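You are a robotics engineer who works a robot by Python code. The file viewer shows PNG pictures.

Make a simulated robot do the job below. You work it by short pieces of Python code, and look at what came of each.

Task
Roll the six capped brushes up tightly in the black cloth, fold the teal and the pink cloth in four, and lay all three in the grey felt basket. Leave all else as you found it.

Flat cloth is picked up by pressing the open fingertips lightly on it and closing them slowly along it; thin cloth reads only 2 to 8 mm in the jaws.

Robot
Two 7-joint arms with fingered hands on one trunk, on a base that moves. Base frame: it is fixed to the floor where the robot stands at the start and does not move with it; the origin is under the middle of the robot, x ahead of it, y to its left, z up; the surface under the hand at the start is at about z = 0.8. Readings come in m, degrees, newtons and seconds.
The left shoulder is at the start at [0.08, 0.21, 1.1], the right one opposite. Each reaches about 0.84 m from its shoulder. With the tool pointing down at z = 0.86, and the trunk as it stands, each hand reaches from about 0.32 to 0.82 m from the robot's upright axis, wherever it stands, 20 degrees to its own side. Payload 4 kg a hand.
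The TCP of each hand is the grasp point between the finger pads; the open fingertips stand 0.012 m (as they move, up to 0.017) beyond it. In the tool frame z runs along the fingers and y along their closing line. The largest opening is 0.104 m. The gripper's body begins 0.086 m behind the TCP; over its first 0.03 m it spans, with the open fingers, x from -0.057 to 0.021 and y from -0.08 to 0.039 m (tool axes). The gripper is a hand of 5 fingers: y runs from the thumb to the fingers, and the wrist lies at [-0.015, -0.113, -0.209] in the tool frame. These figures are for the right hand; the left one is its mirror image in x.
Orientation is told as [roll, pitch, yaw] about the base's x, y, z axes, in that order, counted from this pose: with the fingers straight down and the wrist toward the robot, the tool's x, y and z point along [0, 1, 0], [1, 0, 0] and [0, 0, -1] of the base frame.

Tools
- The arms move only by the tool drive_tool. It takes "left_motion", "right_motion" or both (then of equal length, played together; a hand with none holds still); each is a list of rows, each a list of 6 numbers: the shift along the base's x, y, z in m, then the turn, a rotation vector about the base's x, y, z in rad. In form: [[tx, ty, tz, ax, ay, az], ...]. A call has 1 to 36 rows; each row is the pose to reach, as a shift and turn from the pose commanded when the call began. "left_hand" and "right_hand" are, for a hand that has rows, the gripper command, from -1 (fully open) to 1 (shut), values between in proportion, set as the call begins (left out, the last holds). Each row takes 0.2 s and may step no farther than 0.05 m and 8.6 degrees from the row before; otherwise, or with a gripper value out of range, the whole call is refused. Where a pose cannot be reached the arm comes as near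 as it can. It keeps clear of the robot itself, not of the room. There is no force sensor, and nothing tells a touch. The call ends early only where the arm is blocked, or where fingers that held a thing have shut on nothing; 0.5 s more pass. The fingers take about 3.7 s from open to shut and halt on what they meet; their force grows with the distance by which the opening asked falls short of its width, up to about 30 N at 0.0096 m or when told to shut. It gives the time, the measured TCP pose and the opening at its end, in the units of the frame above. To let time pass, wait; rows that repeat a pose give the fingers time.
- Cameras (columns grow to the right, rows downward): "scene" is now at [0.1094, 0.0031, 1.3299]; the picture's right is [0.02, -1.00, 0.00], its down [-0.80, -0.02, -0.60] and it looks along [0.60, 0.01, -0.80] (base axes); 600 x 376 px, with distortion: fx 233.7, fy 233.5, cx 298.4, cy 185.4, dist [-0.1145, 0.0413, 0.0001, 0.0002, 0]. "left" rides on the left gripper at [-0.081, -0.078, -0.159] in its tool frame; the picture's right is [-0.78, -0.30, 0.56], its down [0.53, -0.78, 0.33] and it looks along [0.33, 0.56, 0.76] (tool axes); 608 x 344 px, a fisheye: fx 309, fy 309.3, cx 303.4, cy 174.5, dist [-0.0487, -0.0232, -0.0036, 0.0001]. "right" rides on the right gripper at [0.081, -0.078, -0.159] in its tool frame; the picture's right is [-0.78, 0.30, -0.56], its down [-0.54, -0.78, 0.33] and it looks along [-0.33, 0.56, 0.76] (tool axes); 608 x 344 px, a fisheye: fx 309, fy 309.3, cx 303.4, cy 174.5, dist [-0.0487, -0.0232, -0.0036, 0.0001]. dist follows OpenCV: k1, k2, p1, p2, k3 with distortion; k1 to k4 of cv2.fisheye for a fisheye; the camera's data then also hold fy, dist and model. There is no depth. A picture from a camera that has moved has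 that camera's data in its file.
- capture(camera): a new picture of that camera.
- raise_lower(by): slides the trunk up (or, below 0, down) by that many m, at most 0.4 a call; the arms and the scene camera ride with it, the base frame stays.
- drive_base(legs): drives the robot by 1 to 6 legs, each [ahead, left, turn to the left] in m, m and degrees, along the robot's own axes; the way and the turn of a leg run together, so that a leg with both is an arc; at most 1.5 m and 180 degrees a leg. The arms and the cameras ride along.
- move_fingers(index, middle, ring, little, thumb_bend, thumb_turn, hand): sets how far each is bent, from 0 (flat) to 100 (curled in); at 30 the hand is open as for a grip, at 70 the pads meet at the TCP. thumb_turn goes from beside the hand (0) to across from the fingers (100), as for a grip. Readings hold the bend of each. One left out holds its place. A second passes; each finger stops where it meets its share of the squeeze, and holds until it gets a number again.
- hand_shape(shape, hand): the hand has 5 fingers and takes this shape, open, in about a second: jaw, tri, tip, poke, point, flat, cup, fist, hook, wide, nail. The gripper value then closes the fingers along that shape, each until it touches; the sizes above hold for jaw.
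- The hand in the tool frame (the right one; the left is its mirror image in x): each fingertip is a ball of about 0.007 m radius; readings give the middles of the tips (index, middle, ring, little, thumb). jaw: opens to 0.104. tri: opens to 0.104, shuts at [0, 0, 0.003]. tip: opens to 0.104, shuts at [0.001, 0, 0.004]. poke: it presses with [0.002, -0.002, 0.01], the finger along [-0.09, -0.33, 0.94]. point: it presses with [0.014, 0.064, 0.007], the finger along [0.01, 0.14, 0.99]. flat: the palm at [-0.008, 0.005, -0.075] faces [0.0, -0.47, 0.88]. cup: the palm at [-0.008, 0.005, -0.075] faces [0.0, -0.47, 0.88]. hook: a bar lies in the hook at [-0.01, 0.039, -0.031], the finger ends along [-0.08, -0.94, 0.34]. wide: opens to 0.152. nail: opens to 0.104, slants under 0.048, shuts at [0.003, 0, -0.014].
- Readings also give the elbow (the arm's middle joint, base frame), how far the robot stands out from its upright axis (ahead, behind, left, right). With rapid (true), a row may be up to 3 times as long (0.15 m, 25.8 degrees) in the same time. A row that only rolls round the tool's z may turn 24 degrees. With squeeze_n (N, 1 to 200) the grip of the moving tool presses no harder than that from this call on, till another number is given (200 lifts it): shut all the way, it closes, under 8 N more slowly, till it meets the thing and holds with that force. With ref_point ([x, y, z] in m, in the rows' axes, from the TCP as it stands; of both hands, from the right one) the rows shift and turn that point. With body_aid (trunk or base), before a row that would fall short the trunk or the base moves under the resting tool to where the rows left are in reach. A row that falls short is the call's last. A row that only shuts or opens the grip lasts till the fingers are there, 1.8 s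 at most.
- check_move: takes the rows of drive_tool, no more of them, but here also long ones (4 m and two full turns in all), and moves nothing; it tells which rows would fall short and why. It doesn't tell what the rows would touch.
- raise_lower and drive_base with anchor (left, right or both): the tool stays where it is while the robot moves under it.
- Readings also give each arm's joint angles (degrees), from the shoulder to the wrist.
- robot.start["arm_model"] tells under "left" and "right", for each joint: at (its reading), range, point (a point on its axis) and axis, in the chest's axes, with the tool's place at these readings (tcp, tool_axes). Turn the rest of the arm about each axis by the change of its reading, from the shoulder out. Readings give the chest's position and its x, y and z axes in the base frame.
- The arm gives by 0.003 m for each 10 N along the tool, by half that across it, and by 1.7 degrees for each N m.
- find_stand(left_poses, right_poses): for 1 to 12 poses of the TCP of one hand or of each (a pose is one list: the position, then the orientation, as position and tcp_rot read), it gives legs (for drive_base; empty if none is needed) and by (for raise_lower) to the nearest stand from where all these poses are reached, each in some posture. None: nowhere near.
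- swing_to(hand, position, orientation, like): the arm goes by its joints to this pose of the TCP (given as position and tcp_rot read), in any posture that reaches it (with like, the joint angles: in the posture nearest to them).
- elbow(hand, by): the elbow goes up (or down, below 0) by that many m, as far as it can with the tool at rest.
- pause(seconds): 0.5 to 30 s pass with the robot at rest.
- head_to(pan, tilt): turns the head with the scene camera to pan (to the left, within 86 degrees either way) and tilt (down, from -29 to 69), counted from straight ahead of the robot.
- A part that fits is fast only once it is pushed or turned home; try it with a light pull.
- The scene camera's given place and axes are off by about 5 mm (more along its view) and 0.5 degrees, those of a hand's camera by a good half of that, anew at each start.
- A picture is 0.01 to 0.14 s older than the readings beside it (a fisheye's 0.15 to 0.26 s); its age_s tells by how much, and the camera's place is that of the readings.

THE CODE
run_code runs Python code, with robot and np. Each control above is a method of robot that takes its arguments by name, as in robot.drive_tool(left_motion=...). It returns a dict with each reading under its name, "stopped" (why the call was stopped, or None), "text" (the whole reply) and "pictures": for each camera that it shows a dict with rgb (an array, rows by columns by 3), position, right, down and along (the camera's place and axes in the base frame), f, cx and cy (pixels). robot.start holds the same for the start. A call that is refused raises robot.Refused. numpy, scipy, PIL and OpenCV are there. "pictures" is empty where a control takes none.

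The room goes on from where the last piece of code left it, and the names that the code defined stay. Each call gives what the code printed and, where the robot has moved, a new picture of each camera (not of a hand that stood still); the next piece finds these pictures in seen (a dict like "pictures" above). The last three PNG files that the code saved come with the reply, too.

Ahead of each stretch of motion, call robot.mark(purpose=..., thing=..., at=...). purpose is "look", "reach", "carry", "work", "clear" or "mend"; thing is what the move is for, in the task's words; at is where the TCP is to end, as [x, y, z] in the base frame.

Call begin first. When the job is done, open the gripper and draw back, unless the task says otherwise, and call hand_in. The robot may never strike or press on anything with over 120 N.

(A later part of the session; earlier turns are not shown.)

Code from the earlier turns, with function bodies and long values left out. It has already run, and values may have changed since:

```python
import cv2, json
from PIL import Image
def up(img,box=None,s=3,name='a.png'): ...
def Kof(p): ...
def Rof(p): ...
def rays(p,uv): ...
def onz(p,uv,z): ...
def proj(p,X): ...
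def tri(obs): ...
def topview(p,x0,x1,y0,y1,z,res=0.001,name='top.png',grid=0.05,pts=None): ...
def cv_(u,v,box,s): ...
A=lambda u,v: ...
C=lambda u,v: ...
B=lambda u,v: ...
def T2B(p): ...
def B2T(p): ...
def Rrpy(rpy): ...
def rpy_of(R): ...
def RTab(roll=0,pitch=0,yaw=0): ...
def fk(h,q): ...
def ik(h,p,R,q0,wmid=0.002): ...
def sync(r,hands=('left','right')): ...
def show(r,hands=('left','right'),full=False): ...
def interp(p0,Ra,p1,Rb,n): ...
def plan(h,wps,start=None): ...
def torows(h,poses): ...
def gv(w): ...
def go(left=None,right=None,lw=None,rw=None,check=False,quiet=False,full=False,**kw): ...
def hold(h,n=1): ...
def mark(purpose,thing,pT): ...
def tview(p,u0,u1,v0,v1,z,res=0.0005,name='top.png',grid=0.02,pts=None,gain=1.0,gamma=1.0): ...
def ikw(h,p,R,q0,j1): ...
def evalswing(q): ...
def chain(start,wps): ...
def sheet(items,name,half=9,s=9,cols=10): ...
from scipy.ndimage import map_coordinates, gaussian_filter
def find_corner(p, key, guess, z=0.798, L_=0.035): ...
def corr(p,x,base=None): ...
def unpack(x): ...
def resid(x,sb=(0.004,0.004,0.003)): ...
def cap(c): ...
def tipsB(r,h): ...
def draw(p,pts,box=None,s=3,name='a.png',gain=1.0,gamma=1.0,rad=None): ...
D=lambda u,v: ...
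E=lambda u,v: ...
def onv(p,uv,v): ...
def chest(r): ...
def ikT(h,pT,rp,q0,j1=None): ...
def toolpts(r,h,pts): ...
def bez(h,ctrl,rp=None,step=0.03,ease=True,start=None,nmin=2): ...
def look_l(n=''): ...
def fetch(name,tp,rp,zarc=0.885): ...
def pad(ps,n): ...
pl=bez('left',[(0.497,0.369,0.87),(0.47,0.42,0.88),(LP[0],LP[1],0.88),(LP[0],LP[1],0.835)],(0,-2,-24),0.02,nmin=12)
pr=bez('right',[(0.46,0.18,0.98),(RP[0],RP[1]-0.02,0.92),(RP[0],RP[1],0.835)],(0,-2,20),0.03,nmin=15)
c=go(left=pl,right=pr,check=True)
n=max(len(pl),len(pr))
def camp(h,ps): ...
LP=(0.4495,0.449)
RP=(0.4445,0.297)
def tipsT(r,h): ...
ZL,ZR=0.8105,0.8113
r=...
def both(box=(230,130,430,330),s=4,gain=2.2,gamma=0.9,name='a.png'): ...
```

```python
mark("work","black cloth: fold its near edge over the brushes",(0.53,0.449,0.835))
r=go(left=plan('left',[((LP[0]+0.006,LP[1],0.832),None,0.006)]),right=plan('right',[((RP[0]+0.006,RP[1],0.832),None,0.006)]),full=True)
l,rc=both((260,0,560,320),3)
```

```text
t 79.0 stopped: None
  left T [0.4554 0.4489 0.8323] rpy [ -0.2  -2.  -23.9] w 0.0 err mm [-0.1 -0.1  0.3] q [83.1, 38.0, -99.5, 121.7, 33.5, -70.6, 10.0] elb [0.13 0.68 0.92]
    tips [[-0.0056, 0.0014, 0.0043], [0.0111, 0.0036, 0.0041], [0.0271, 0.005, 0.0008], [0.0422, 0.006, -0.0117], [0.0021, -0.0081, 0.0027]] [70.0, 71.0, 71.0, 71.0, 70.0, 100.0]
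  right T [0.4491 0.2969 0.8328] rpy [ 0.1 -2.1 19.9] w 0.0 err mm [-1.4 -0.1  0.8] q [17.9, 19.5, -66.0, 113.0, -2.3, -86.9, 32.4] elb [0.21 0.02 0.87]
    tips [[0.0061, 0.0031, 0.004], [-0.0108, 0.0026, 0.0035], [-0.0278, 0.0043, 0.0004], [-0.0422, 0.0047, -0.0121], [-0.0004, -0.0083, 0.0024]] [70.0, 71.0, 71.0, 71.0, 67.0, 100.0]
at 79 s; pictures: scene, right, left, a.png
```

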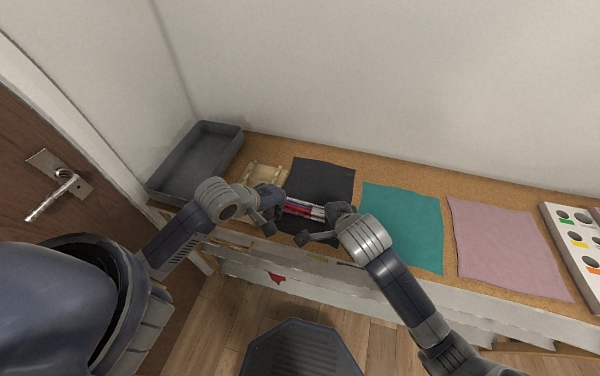

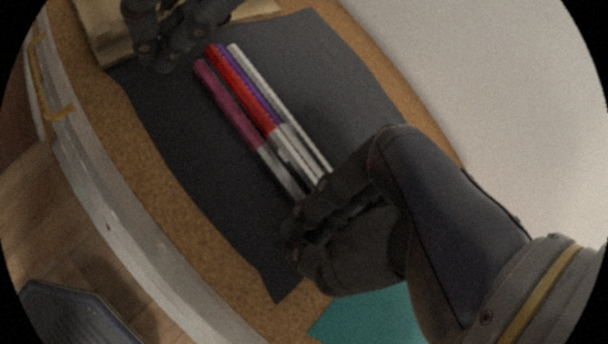

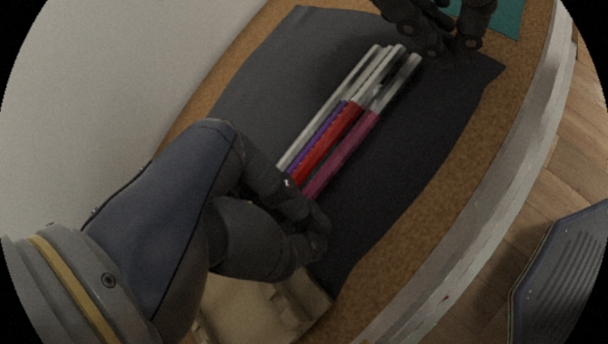

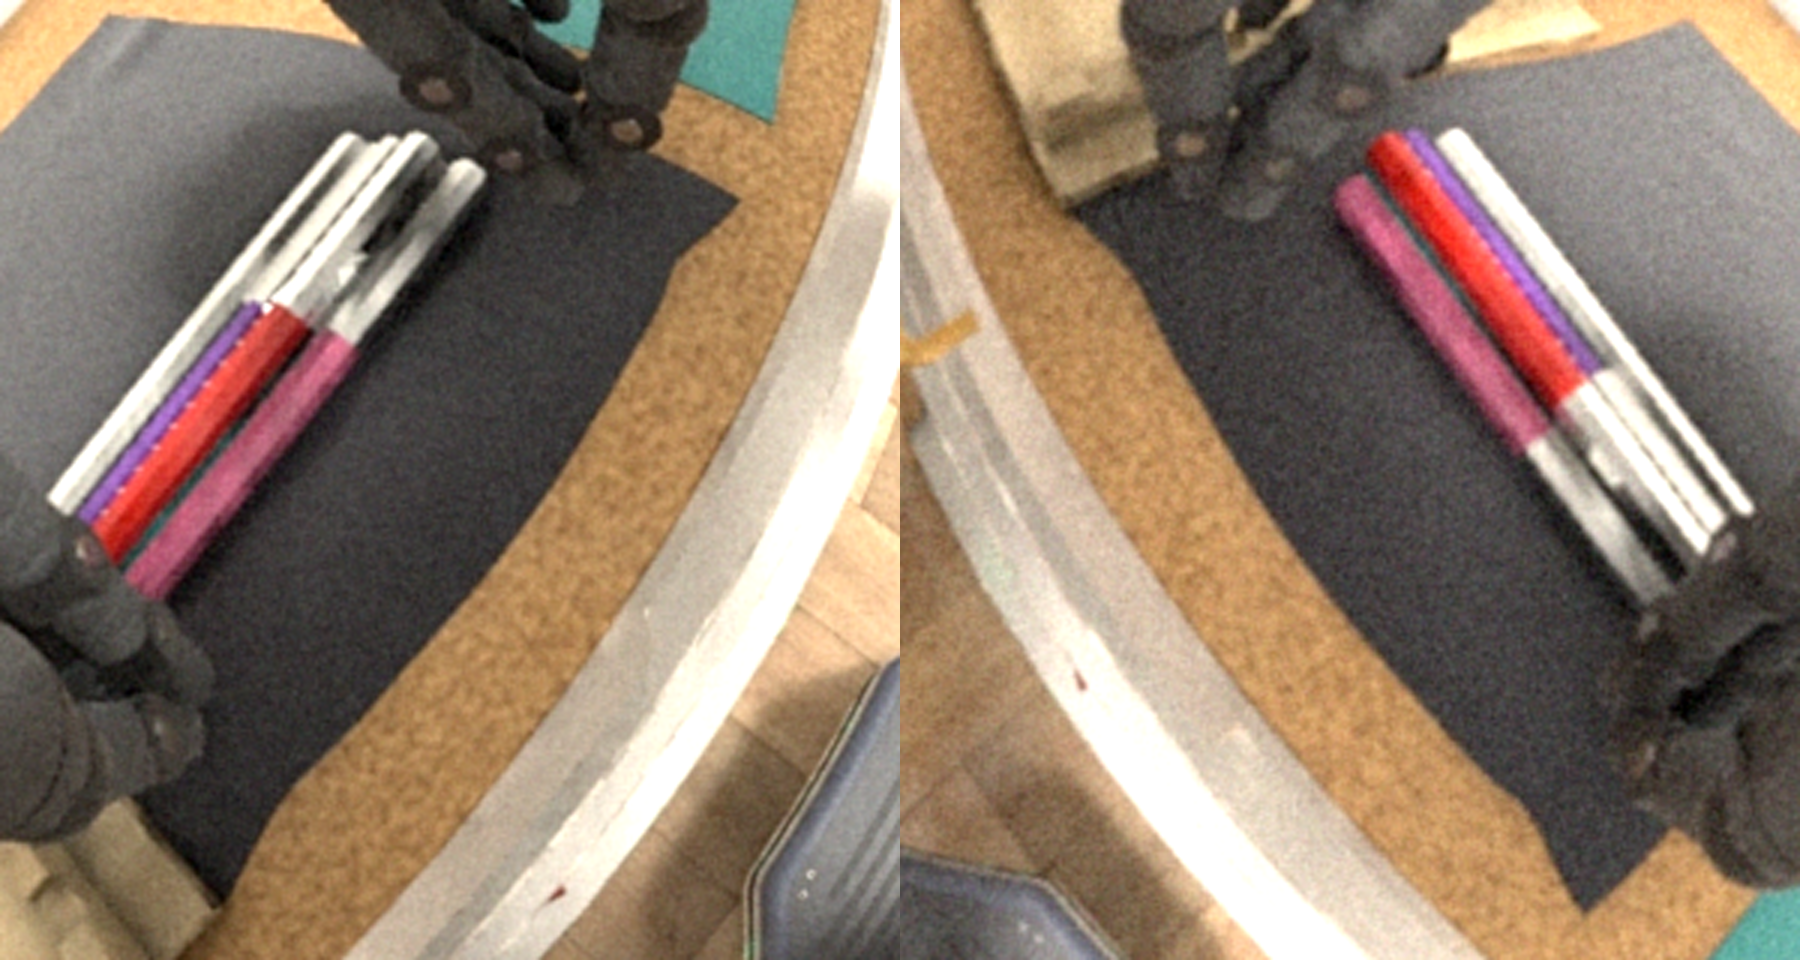

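```python
a=tview(l,0.39,0.50,0.24,0.52,0.800,0.00016,'a.png',0.01,gain=2.2)
b=tview(rc,0.39,0.50,0.24,0.52,0.800,0.00016,'b.png',0.01,gain=2.2)
def avg(c,n=8):
    ps=[cap(c) for _ in range(n)];q=dict(ps[0]);q['rgb']=np.mean([x['rgb'].astype(float) for x in ps],0);return q
la=avg('left',10)
draw(la,None,(180,0,520,320),4,'c.png',gain=3.5,gamma=1.0);
```

```text
at 82 s; pictures: a.png, b.png, c.png
```

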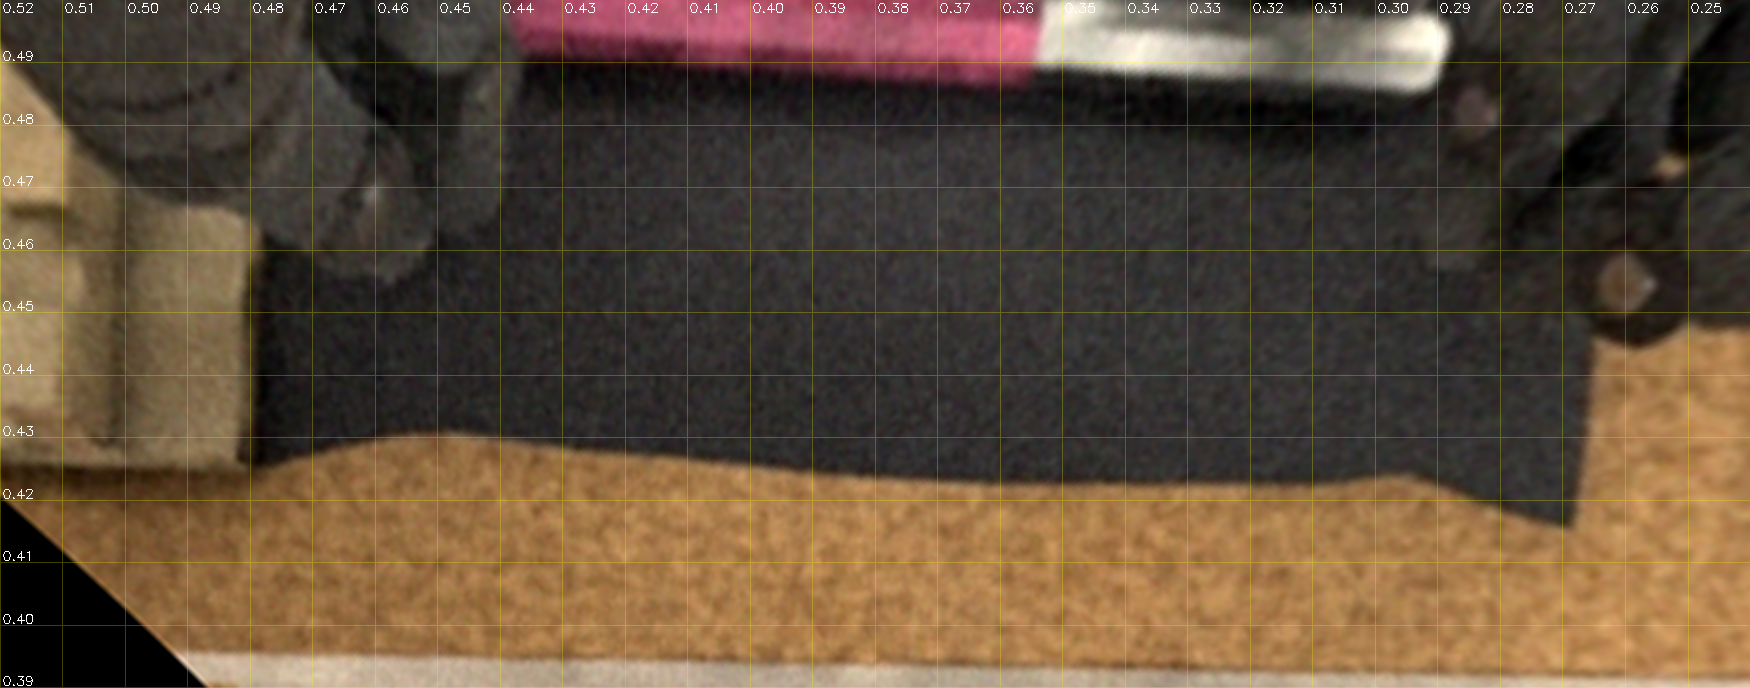

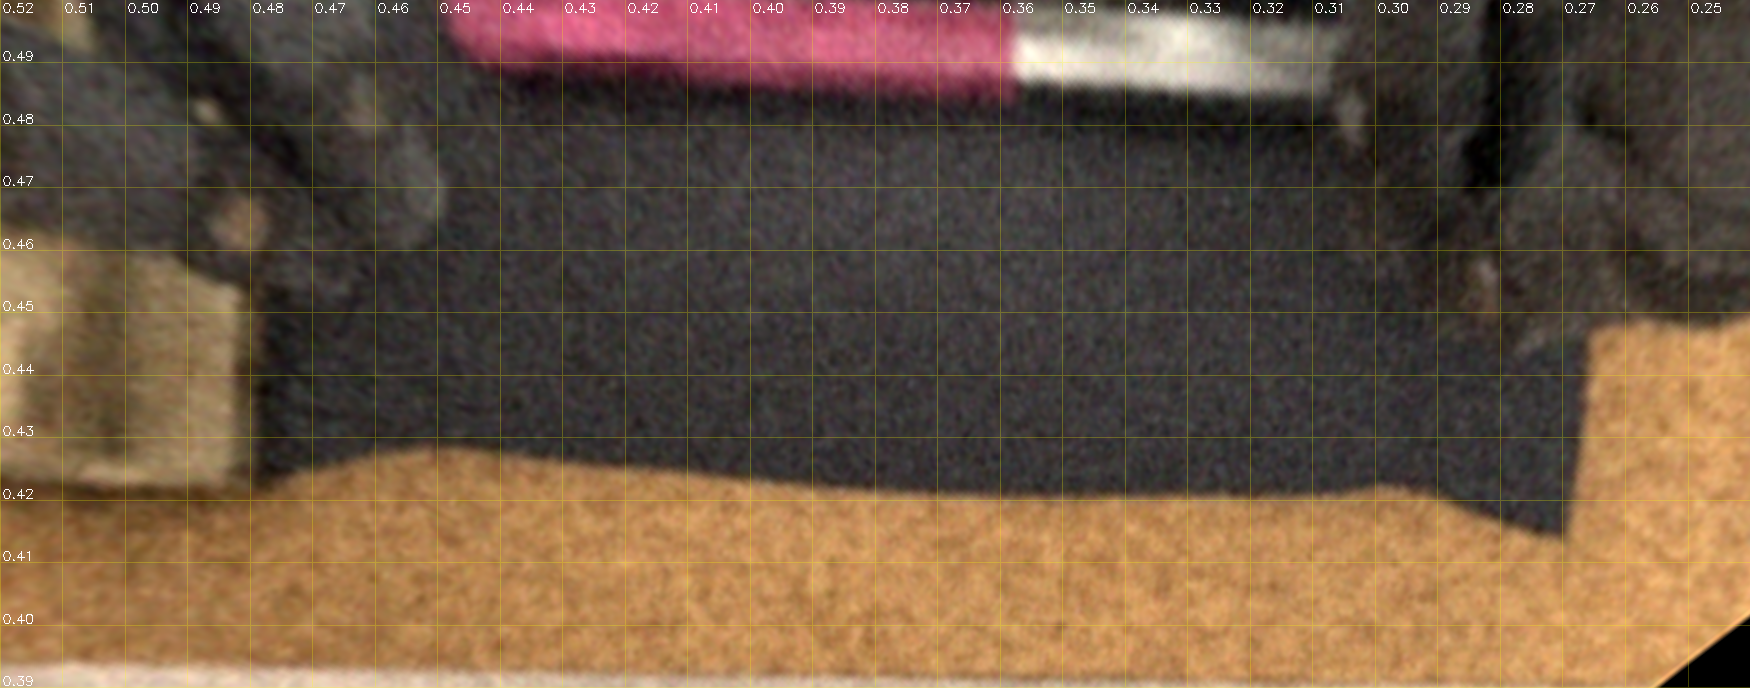

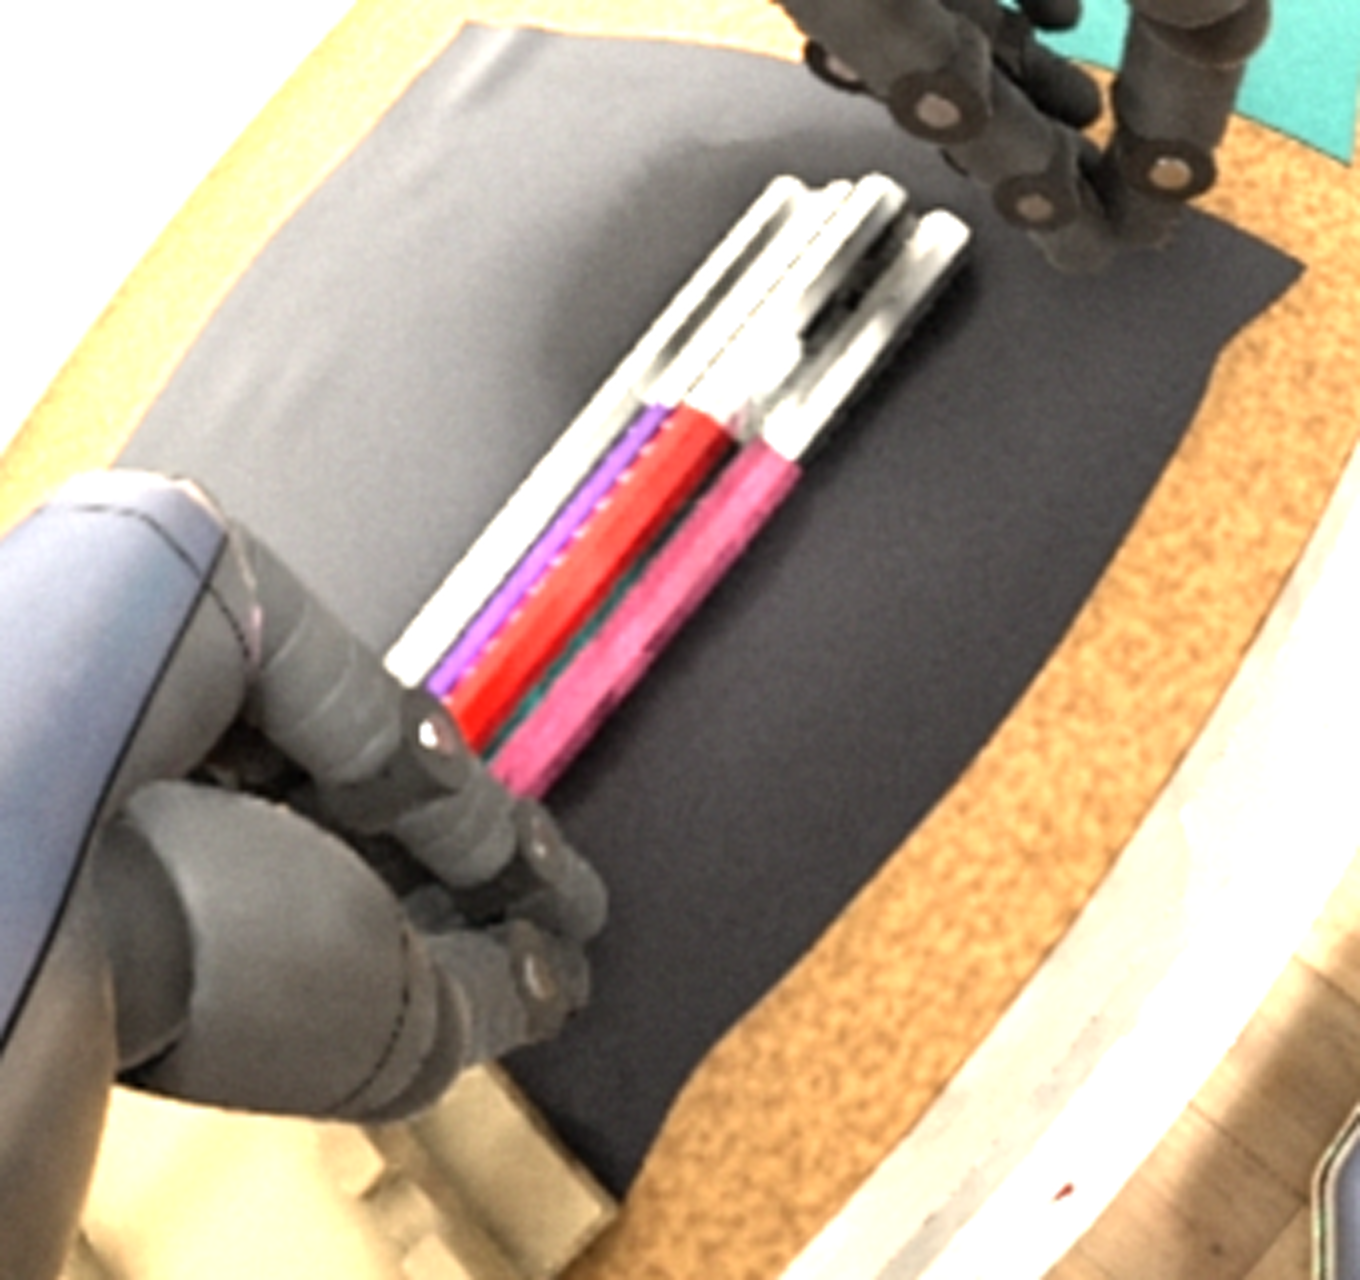

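```python
def edge_profile(p,c0,c1,nr,z=0.801,half=0.012,n=220):
    img=gaussian_filter(p['rgb'].astype(float),(0.4,0.4,0));o=np.linspace(-half,half,121);out=[]
    for t in np.linspace(0,1,n):
        c=np.r_[np.array(c0)*(1-t)+np.array(c1)*t,z];uv=proj(p,T2B(c+o[:,None]*np.r_[nr,0]))
        v=np.stack([map_coordinates(img[...,k],[uv[:,1],uv[:,0]],order=3,mode='nearest',prefilter=False) for k in range(3)],1)
        f=(v[:,0]-v[:,2])/(v.sum(1)+30)
        g=v[:,0]-v[:,2]
        b=g[-10:].mean();k0=np.argmax(g<(g[:10].mean()+b)/2);a=g[max(0,k0-22):max(1,k0-10)].mean()
        k=np.argmax(g<(a+b)/2);out.append(o[k-1]+((a+b)/2-g[k-1])/(g[k]-g[k-1]-1e-9)*(o[1]-o[0]))
    return np.array(out)
e=edge_profile(la,(0.423,0.268),(0.423,0.482),(1,0),half=0.014,n=215)
im=np.full((700,1720,3),255,np.uint8)
for i in range(0,215,10): cv2.line(im,(i*8,0),(i*8,700),(220,220,220));cv2.putText(im,str(i),(i*8,12),0,0.4,(0,0,0))
d1=np.gradient(gaussian_filter(e,1.5))*1000
for i in range(214):
    cv2.line(im,(i*8,int(200-e[i]*20000)),(i*8+8,int(200-e[i+1]*20000)),(200,0,0),2)
    cv2.line(im,(i*8,int(520-d1[i]*400)),(i*8+8,int(520-d1[i+1]*400)),(0,0,200),2)
Image.fromarray(im).save('a.png')
```

```text
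at 82 s; pictures: a.png
```

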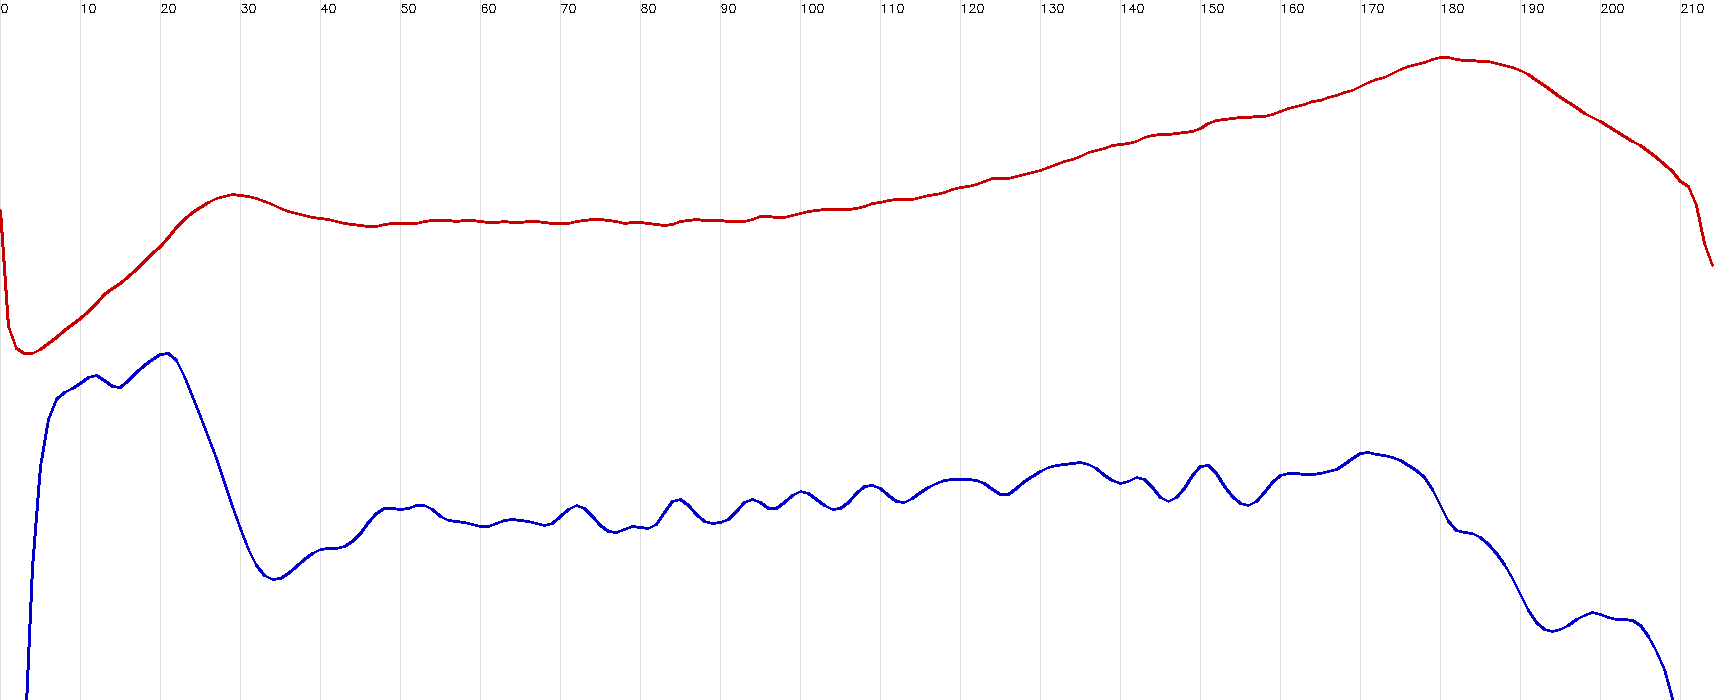

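```python
LP=(0.4550,0.455);RP=(0.4475,0.290)
mark("mend","near edge of the black cloth: pinch again, wider",(LP[0],LP[1],0.81))
ZL,ZR=0.8097,0.8108
r=go(left=plan('left',[((*LP,0.826),None,0.01,5),((*LP,0.815),None,0.006),((*LP,ZL),None,0.003)]),right=plan('right',[((*RP,0.826),None,0.01,5),((*RP,0.815),None,0.006),((*RP,ZR),None,0.003,2)]),lw=0.038,rw=0.038,full=True)
print(tipsT(r,'left'));print(tipsT(r,'right'))
def crop2(l,rc,s=5,gain=3.0,box=(340,0,540,130)):
    W=608
    a=draw(l,None,box,s,None,gain);b=draw(rc,None,(W-box[2],box[1],W-box[0],box[3]),s,None,gain)
    return np.hstack([a,b])
l,rc=cap('left'),cap('right');i1=crop2(l,rc,4)
r=go(left=hold('left',3),right=hold('right',3),lw=0.02,rw=0.02,full=True)
l,rc=cap('left'),cap('right');i2=crop2(l,rc,4)
Image.fromarray(np.vstack([i1,i2])).save('a.png')
tview(l,0.39,0.52,0.24,0.52,0.800,0.0002,'b.png',0.01,gain=2.5,pts=B2T(tipsB(r,'left')));
```

```text
t 84.2 stopped: None
  left T [0.4545 0.4554 0.8122] rpy [ -0.1  -2.  -23.9] w 0.0376 err mm [-0.5  0.4  2.5] q [87.5, 37.6, -104.3, 119.4, 32.8, -66.2, 7.7] elb [0.11 0.68 0.92]
    tips [[-0.006, 0.0261, 0.0034], [0.0116, 0.0266, 0.0046], [0.0276, 0.0256, 0.0011], [0.0424, 0.0293, -0.0112], [0.0013, -0.0271, 0.0033]] [55.0, 56.0, 56.0, 55.0, 55.0, 100.0]
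  right T [0.446  0.2895 0.8131] rpy [ 0.1 -2.2 19.9] w 0.0377 err mm [-1.5 -0.5  2.3] q [23.0, 13.3, -67.9, 112.3, -5.4, -82.2, 28.0] elb [0.18 0.03 0.87]
    tips [[0.007, 0.0257, 0.0039], [-0.0107, 0.0258, 0.0037], [-0.028, 0.0267, -0.0005], [-0.0411, 0.0294, -0.0131], [-0.0007, -0.0259, 0.0027]] [56.0, 55.0, 55.0, 55.0, 56.0, 100.0]
[[0.476  0.4393 0.8097]
 [0.4836 0.4551 0.8085]
 [0.4891 0.4702 0.8119]
 [0.4981 0.4824 0.8243]
 [0.4304 0.4675 0.808 ]]
[[0.4679 0.3048 0.8102]
 [0.4741 0.2882 0.8104]
 [0.4806 0.2722 0.8146]
 [0.4872 0.2606 0.8272]
 [0.422  0.28   0.8094]]
t 86.3 stopped: None
  left T [0.4547 0.4557 0.8111] rpy [ -0.2  -1.9 -24. ] w 0.0184 err mm [-0.3  0.7  1.4] q [87.5, 37.6, -104.3, 119.3, 32.9, -66.2, 7.6] elb [0.11 0.68 0.92]
    tips [[-0.0058, 0.0171, 0.0042], [0.0113, 0.0172, 0.004], [0.0276, 0.0166, 0.0002], [0.043, 0.0187, -0.0114], [0.0001, -0.0116, 0.0018]] [63.0, 63.0, 62.0, 62.0, 64.0, 100.0]
  right T [0.4467 0.2898 0.8129] rpy [ 0.1 -2.2 19.9] w 0.0189 err mm [-0.8 -0.2  2.1] q [22.9, 13.5, -67.9, 112.2, -5.3, -82.2, 28.1] elb [0.18 0.03 0.87]
    tips [[0.0063, 0.0171, 0.0041], [-0.0108, 0.017, 0.0035], [-0.0284, 0.0181, -0.0002], [-0.0425, 0.0186, -0.0119], [-0.0005, -0.0166, 0.0033]] [62.0, 62.0, 62.0, 63.0, 63.0, 100.0]
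at 86 s; pictures: scene, right, left, a.png, b.png
```

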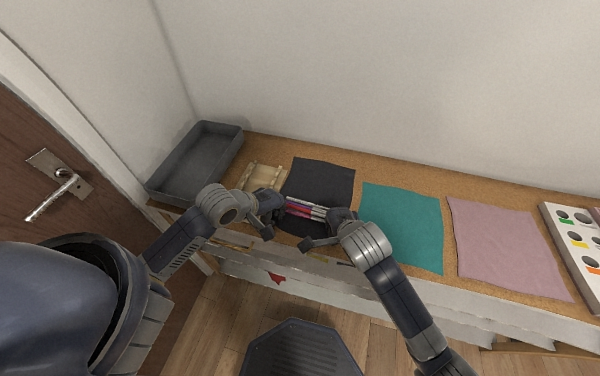

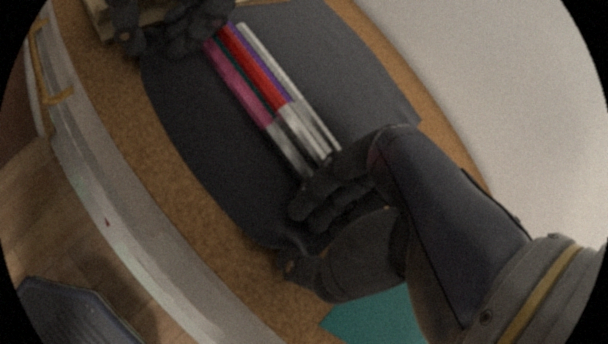

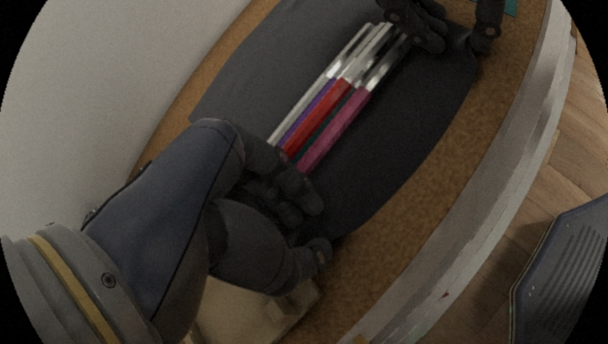

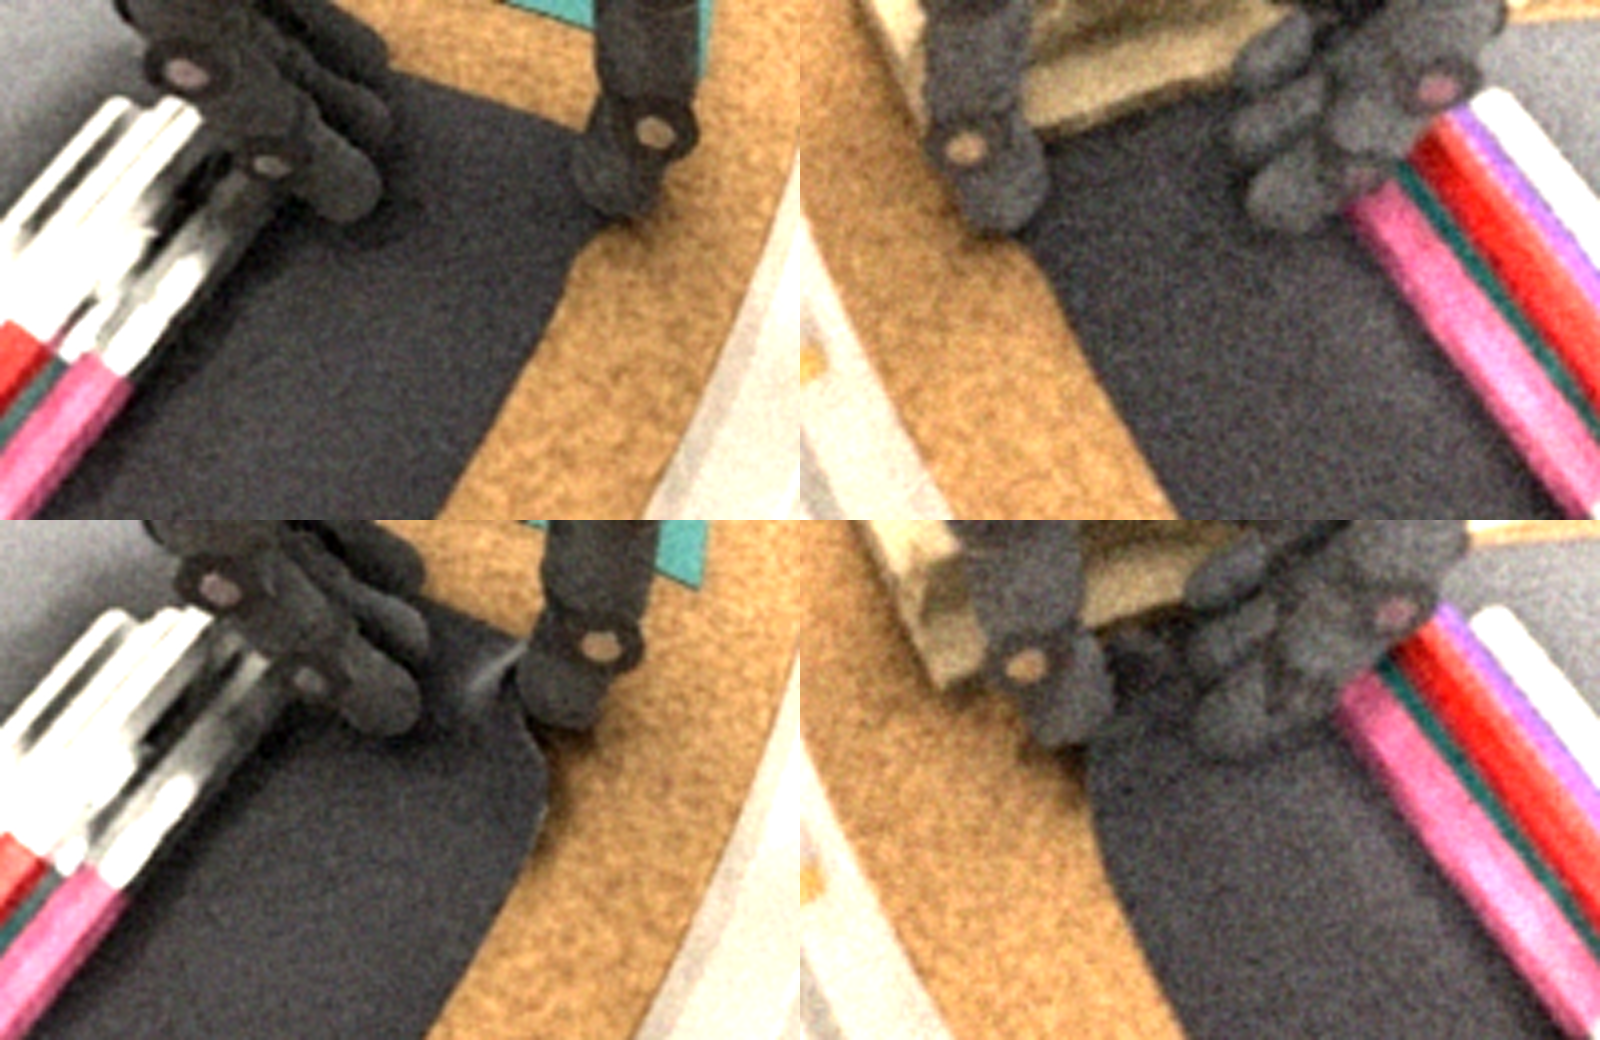

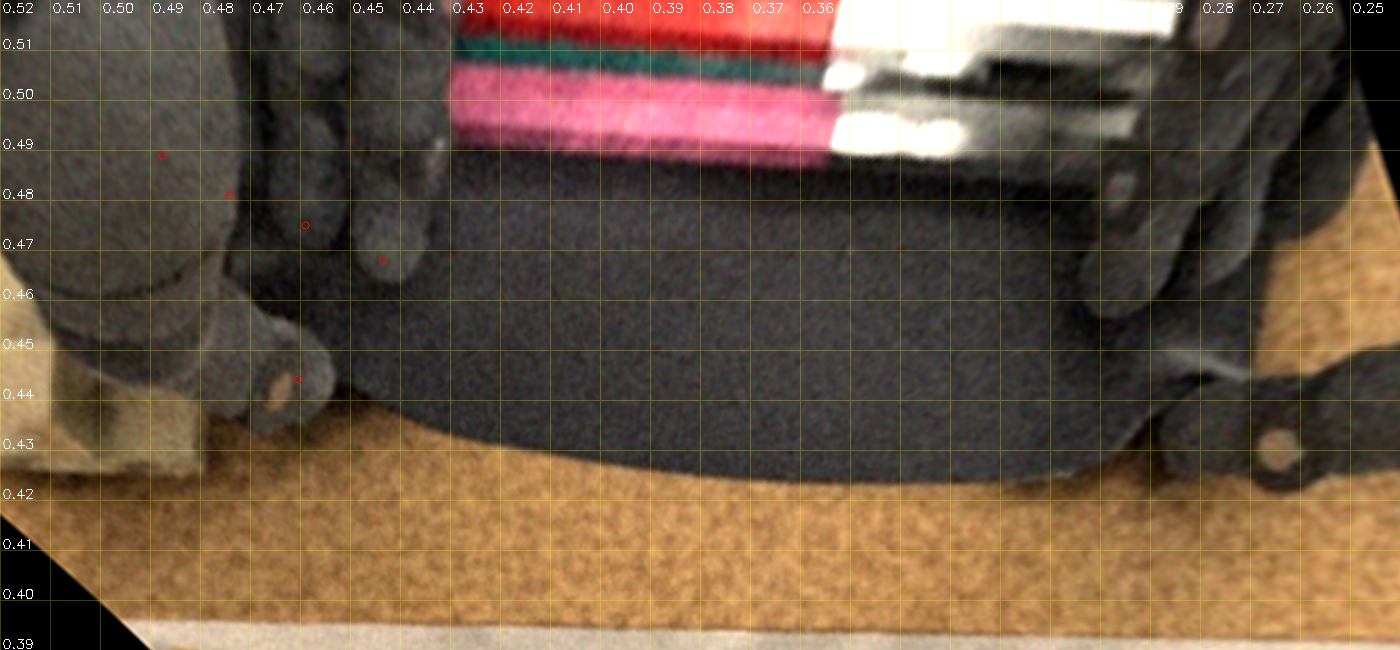

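```python
r=go(left=plan('left',[((*LP,ZL),(0,2,-24),0.01)])*6,right=plan('right',[((*RP,ZR),(0,2,20),0.01)])*6,lw=0,rw=0,squeeze_n=20,full=True)
l,rc=cap('left'),cap('right');i1=crop2(l,rc,4)
mark("work","black cloth: fold its near edge over the brushes",(0.53,0.455,0.835))
r=go(left=plan('left',[((LP[0]+0.004,LP[1],0.828),None,0.005)]),right=plan('right',[((RP[0]+0.004,RP[1],0.828),None,0.005)]),full=True)
l,rc=cap('left'),cap('right');i2=crop2(l,rc,4)
Image.fromarray(np.vstack([i1,i2])).save('a.png')
```

```text
t 88.1 stopped: None
  left T [0.4555 0.4545 0.8115] rpy [ -0.1   1.6 -23.9] w 0.0 err mm [ 0.5 -0.5  1.8] q [81.4, 37.9, -99.5, 118.0, 33.7, -71.3, 9.2] elb [0.13 0.68 0.92]
    tips [[-0.0056, 0.0127, 0.0041], [0.0111, 0.0005, 0.0026], [0.0282, 0.0021, 0.0003], [0.0435, 0.0039, -0.0124], [-0.0001, 0.0035, 0.0005]] [67.0, 72.0, 71.0, 71.0, 70.0, 100.0]
  right T [0.4468 0.2894 0.813 ] rpy [-0.1  1.9 19.9] w 0.0 err mm [-0.7 -0.6  2.2] q [18.7, 19.0, -65.3, 110.2, 0.0, -87.3, 30.8] elb [0.21 0.02 0.87]
    tips [[0.0055, 0.0075, 0.0037], [-0.0118, 0.0016, 0.0051], [-0.0275, -0.0009, 0.0006], [-0.0428, 0.0012, -0.0123], [0.0009, -0.006, 0.0031]] [69.0, 71.0, 72.0, 72.0, 70.0, 100.0]
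t 89.6 stopped: None
  left T [0.4594 0.4554 0.8281] rpy [ -0.1   1.9 -23.9] w 0.0004 err mm [0.4 0.4 0.1] q [77.4, 39.4, -94.4, 119.0, 35.8, -74.8, 10.4] elb [0.15 0.68 0.93]
    tips [[-0.0054, 0.0126, 0.0043], [0.0098, -0.0013, 0.0017], [0.0283, 0.004, 0.0001], [0.0429, 0.0052, -0.0123], [-0.002, 0.0025, -0.001]] [65.0, 72.0, 71.0, 71.0, 75.0, 100.0]
  right T [0.4506 0.289  0.8288] rpy [-0.1  2.  19.9] w 0.0 err mm [-0.9 -1.   0.8] q [17.4, 23.0, -64.7, 111.2, 3.0, -90.3, 32.5] elb [0.23 0.02 0.88]
    tips [[0.007, 0.0068, 0.0035], [-0.0122, -0.0004, 0.0048], [-0.0275, -0.0009, 0.0006], [-0.0428, 0.0011, -0.012], [0.001, -0.0031, 0.0013]] [69.0, 71.0, 72.0, 72.0, 70.0, 100.0]
at 90 s; pictures: scene, right, left, a.png
```

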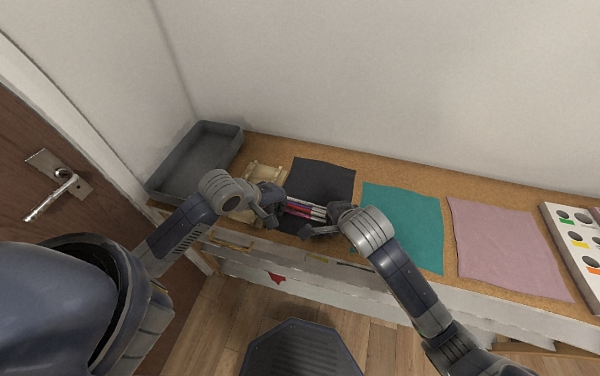

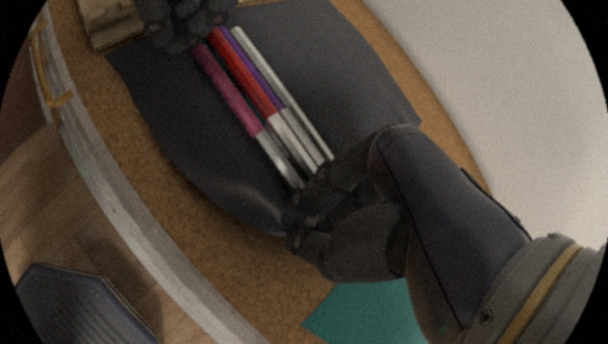

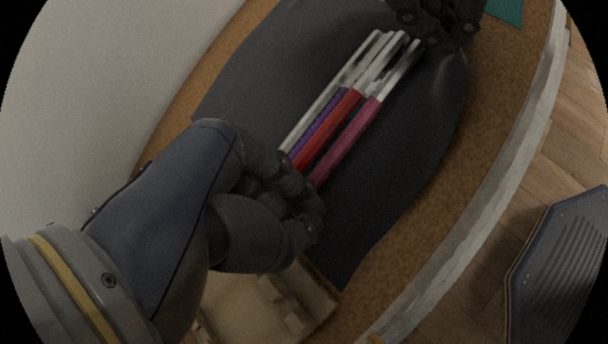

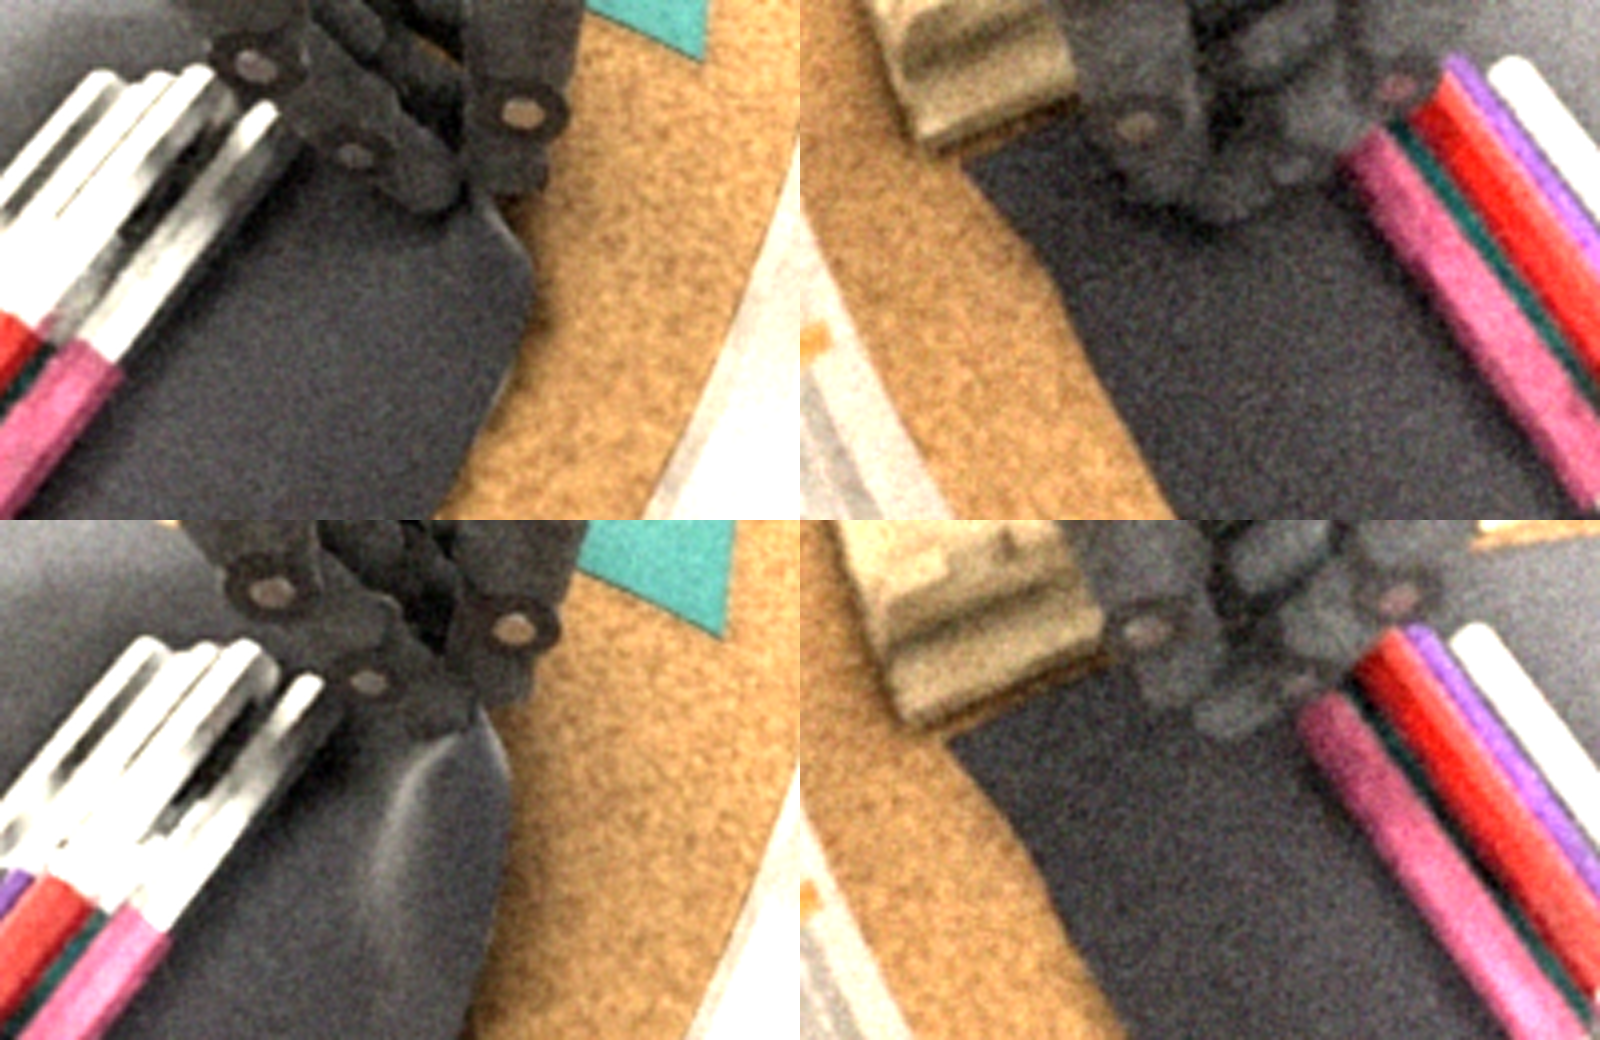

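```python
tview(l,0.39,0.52,0.24,0.52,0.800,0.0002,'a.png',0.01,gain=2.5);
tview(rc,0.39,0.52,0.24,0.52,0.800,0.0002,'b.png',0.01,gain=2.5);
```

```text
at 90 s; pictures: a.png, b.png
```

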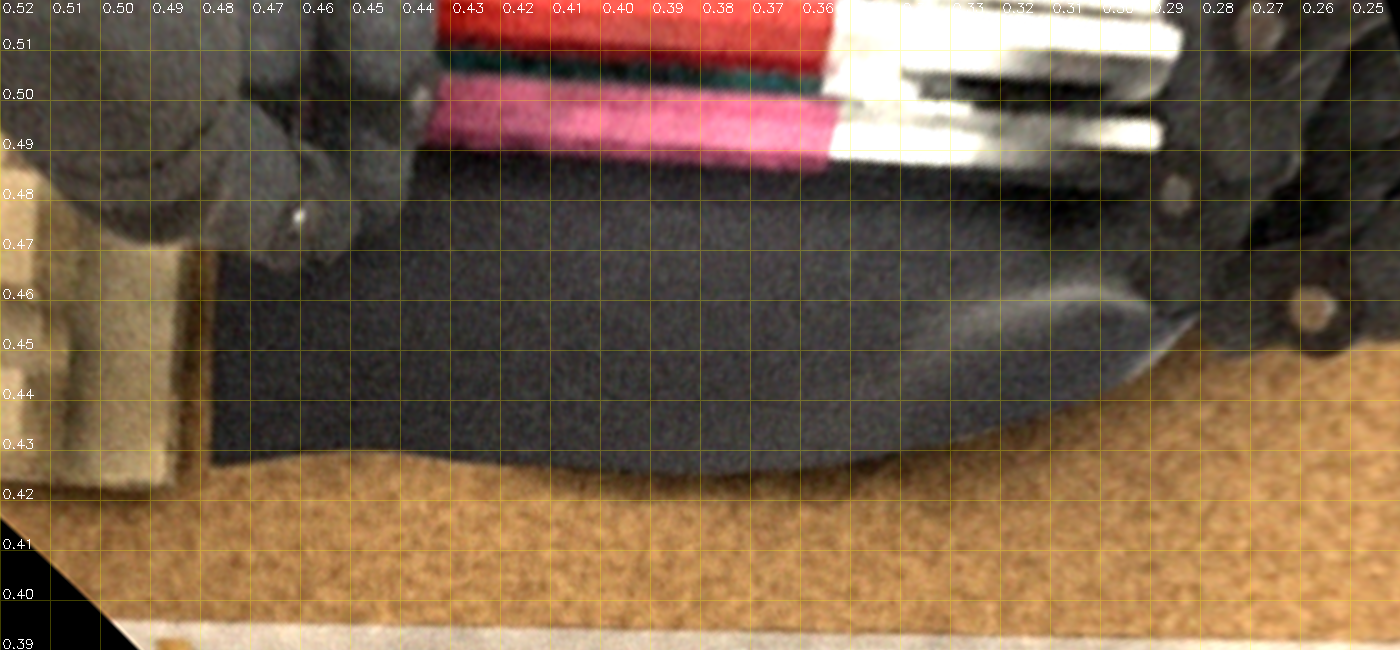

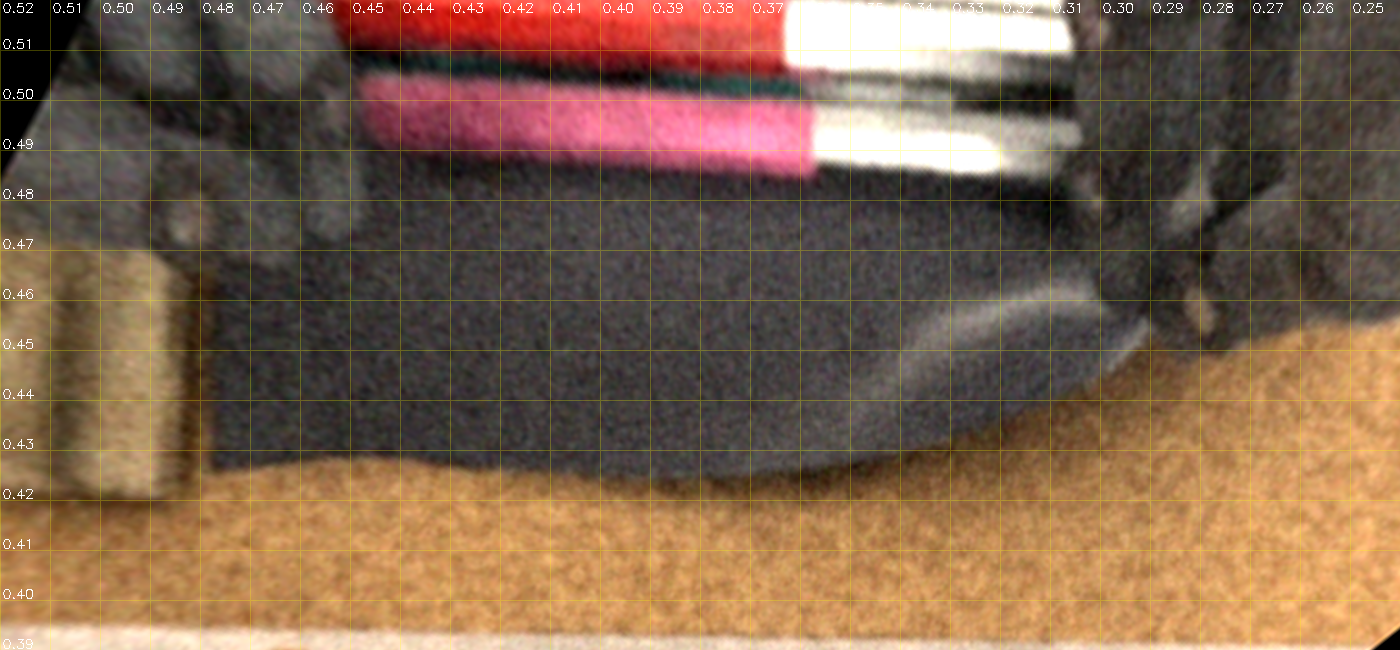

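```python
LP=(0.4520,0.4535)
mark("mend","near left corner of the black cloth: pinch again",(LP[0],LP[1],0.81))
r=go(left=plan('left',[((*LP,0.824),(0,-4,-24),0.01,6),((*LP,0.816),None,0.005),((*LP,0.8112),None,0.003)]),lw=0.038,full=True)
print(tipsT(r,'left'))
rc1=cap('right')
r=go(left=plan('left',[((LP[0]+0.003,LP[1]-0.001,0.8092),(0,-11,-24),0.01,6)]),lw=0,squeeze_n=14,full=True)
rc2=cap('right')
Image.fromarray(np.hstack([draw(x,None,(68,0,268,130),4,None,3.0) for x in (rc1,rc2)])).save('a.png')
```

```text
t 91.8 stopped: None
  left T [0.4517 0.4539 0.8132] rpy [ -0.2  -4.1 -23.9] w 0.0383 err mm [-0.3  0.4  2. ] q [91.9, 37.0, -107.9, 120.8, 31.9, -63.6, 6.7] elb [0.1  0.67 0.92]
    tips [[-0.0062, 0.0259, 0.004], [0.0107, 0.0264, 0.0038], [0.0277, 0.0264, 0.0014], [0.0432, 0.0282, -0.0127], [0.0002, -0.0269, 0.0031]] [55.0, 55.0, 55.0, 56.0, 54.0, 100.0]
[[0.473  0.4376 0.8111]
 [0.4803 0.4529 0.8113]
 [0.4871 0.4685 0.8136]
 [0.4941 0.4824 0.8277]
 [0.4274 0.4649 0.8082]]
t 93.5 stopped: None
  left T [0.4522 0.4532 0.8159] rpy [ -0.2 -10.5 -23.7] w 0.0 err mm [-2.8  0.7  6.7] q [95.3, 45.6, -116.7, 121.9, 29.3, -49.1, 14.5] elb [0.08 0.71 0.96]
    tips [[-0.0067, -0.0009, 0.0033], [0.0112, -0.0013, 0.0033], [0.0287, 0.0, 0.0003], [0.0436, 0.004, -0.0119], [0.0009, -0.016, 0.0035]] [71.0, 72.0, 72.0, 71.0, 70.0, 100.0]
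at 94 s; pictures: scene, left, a.png
```

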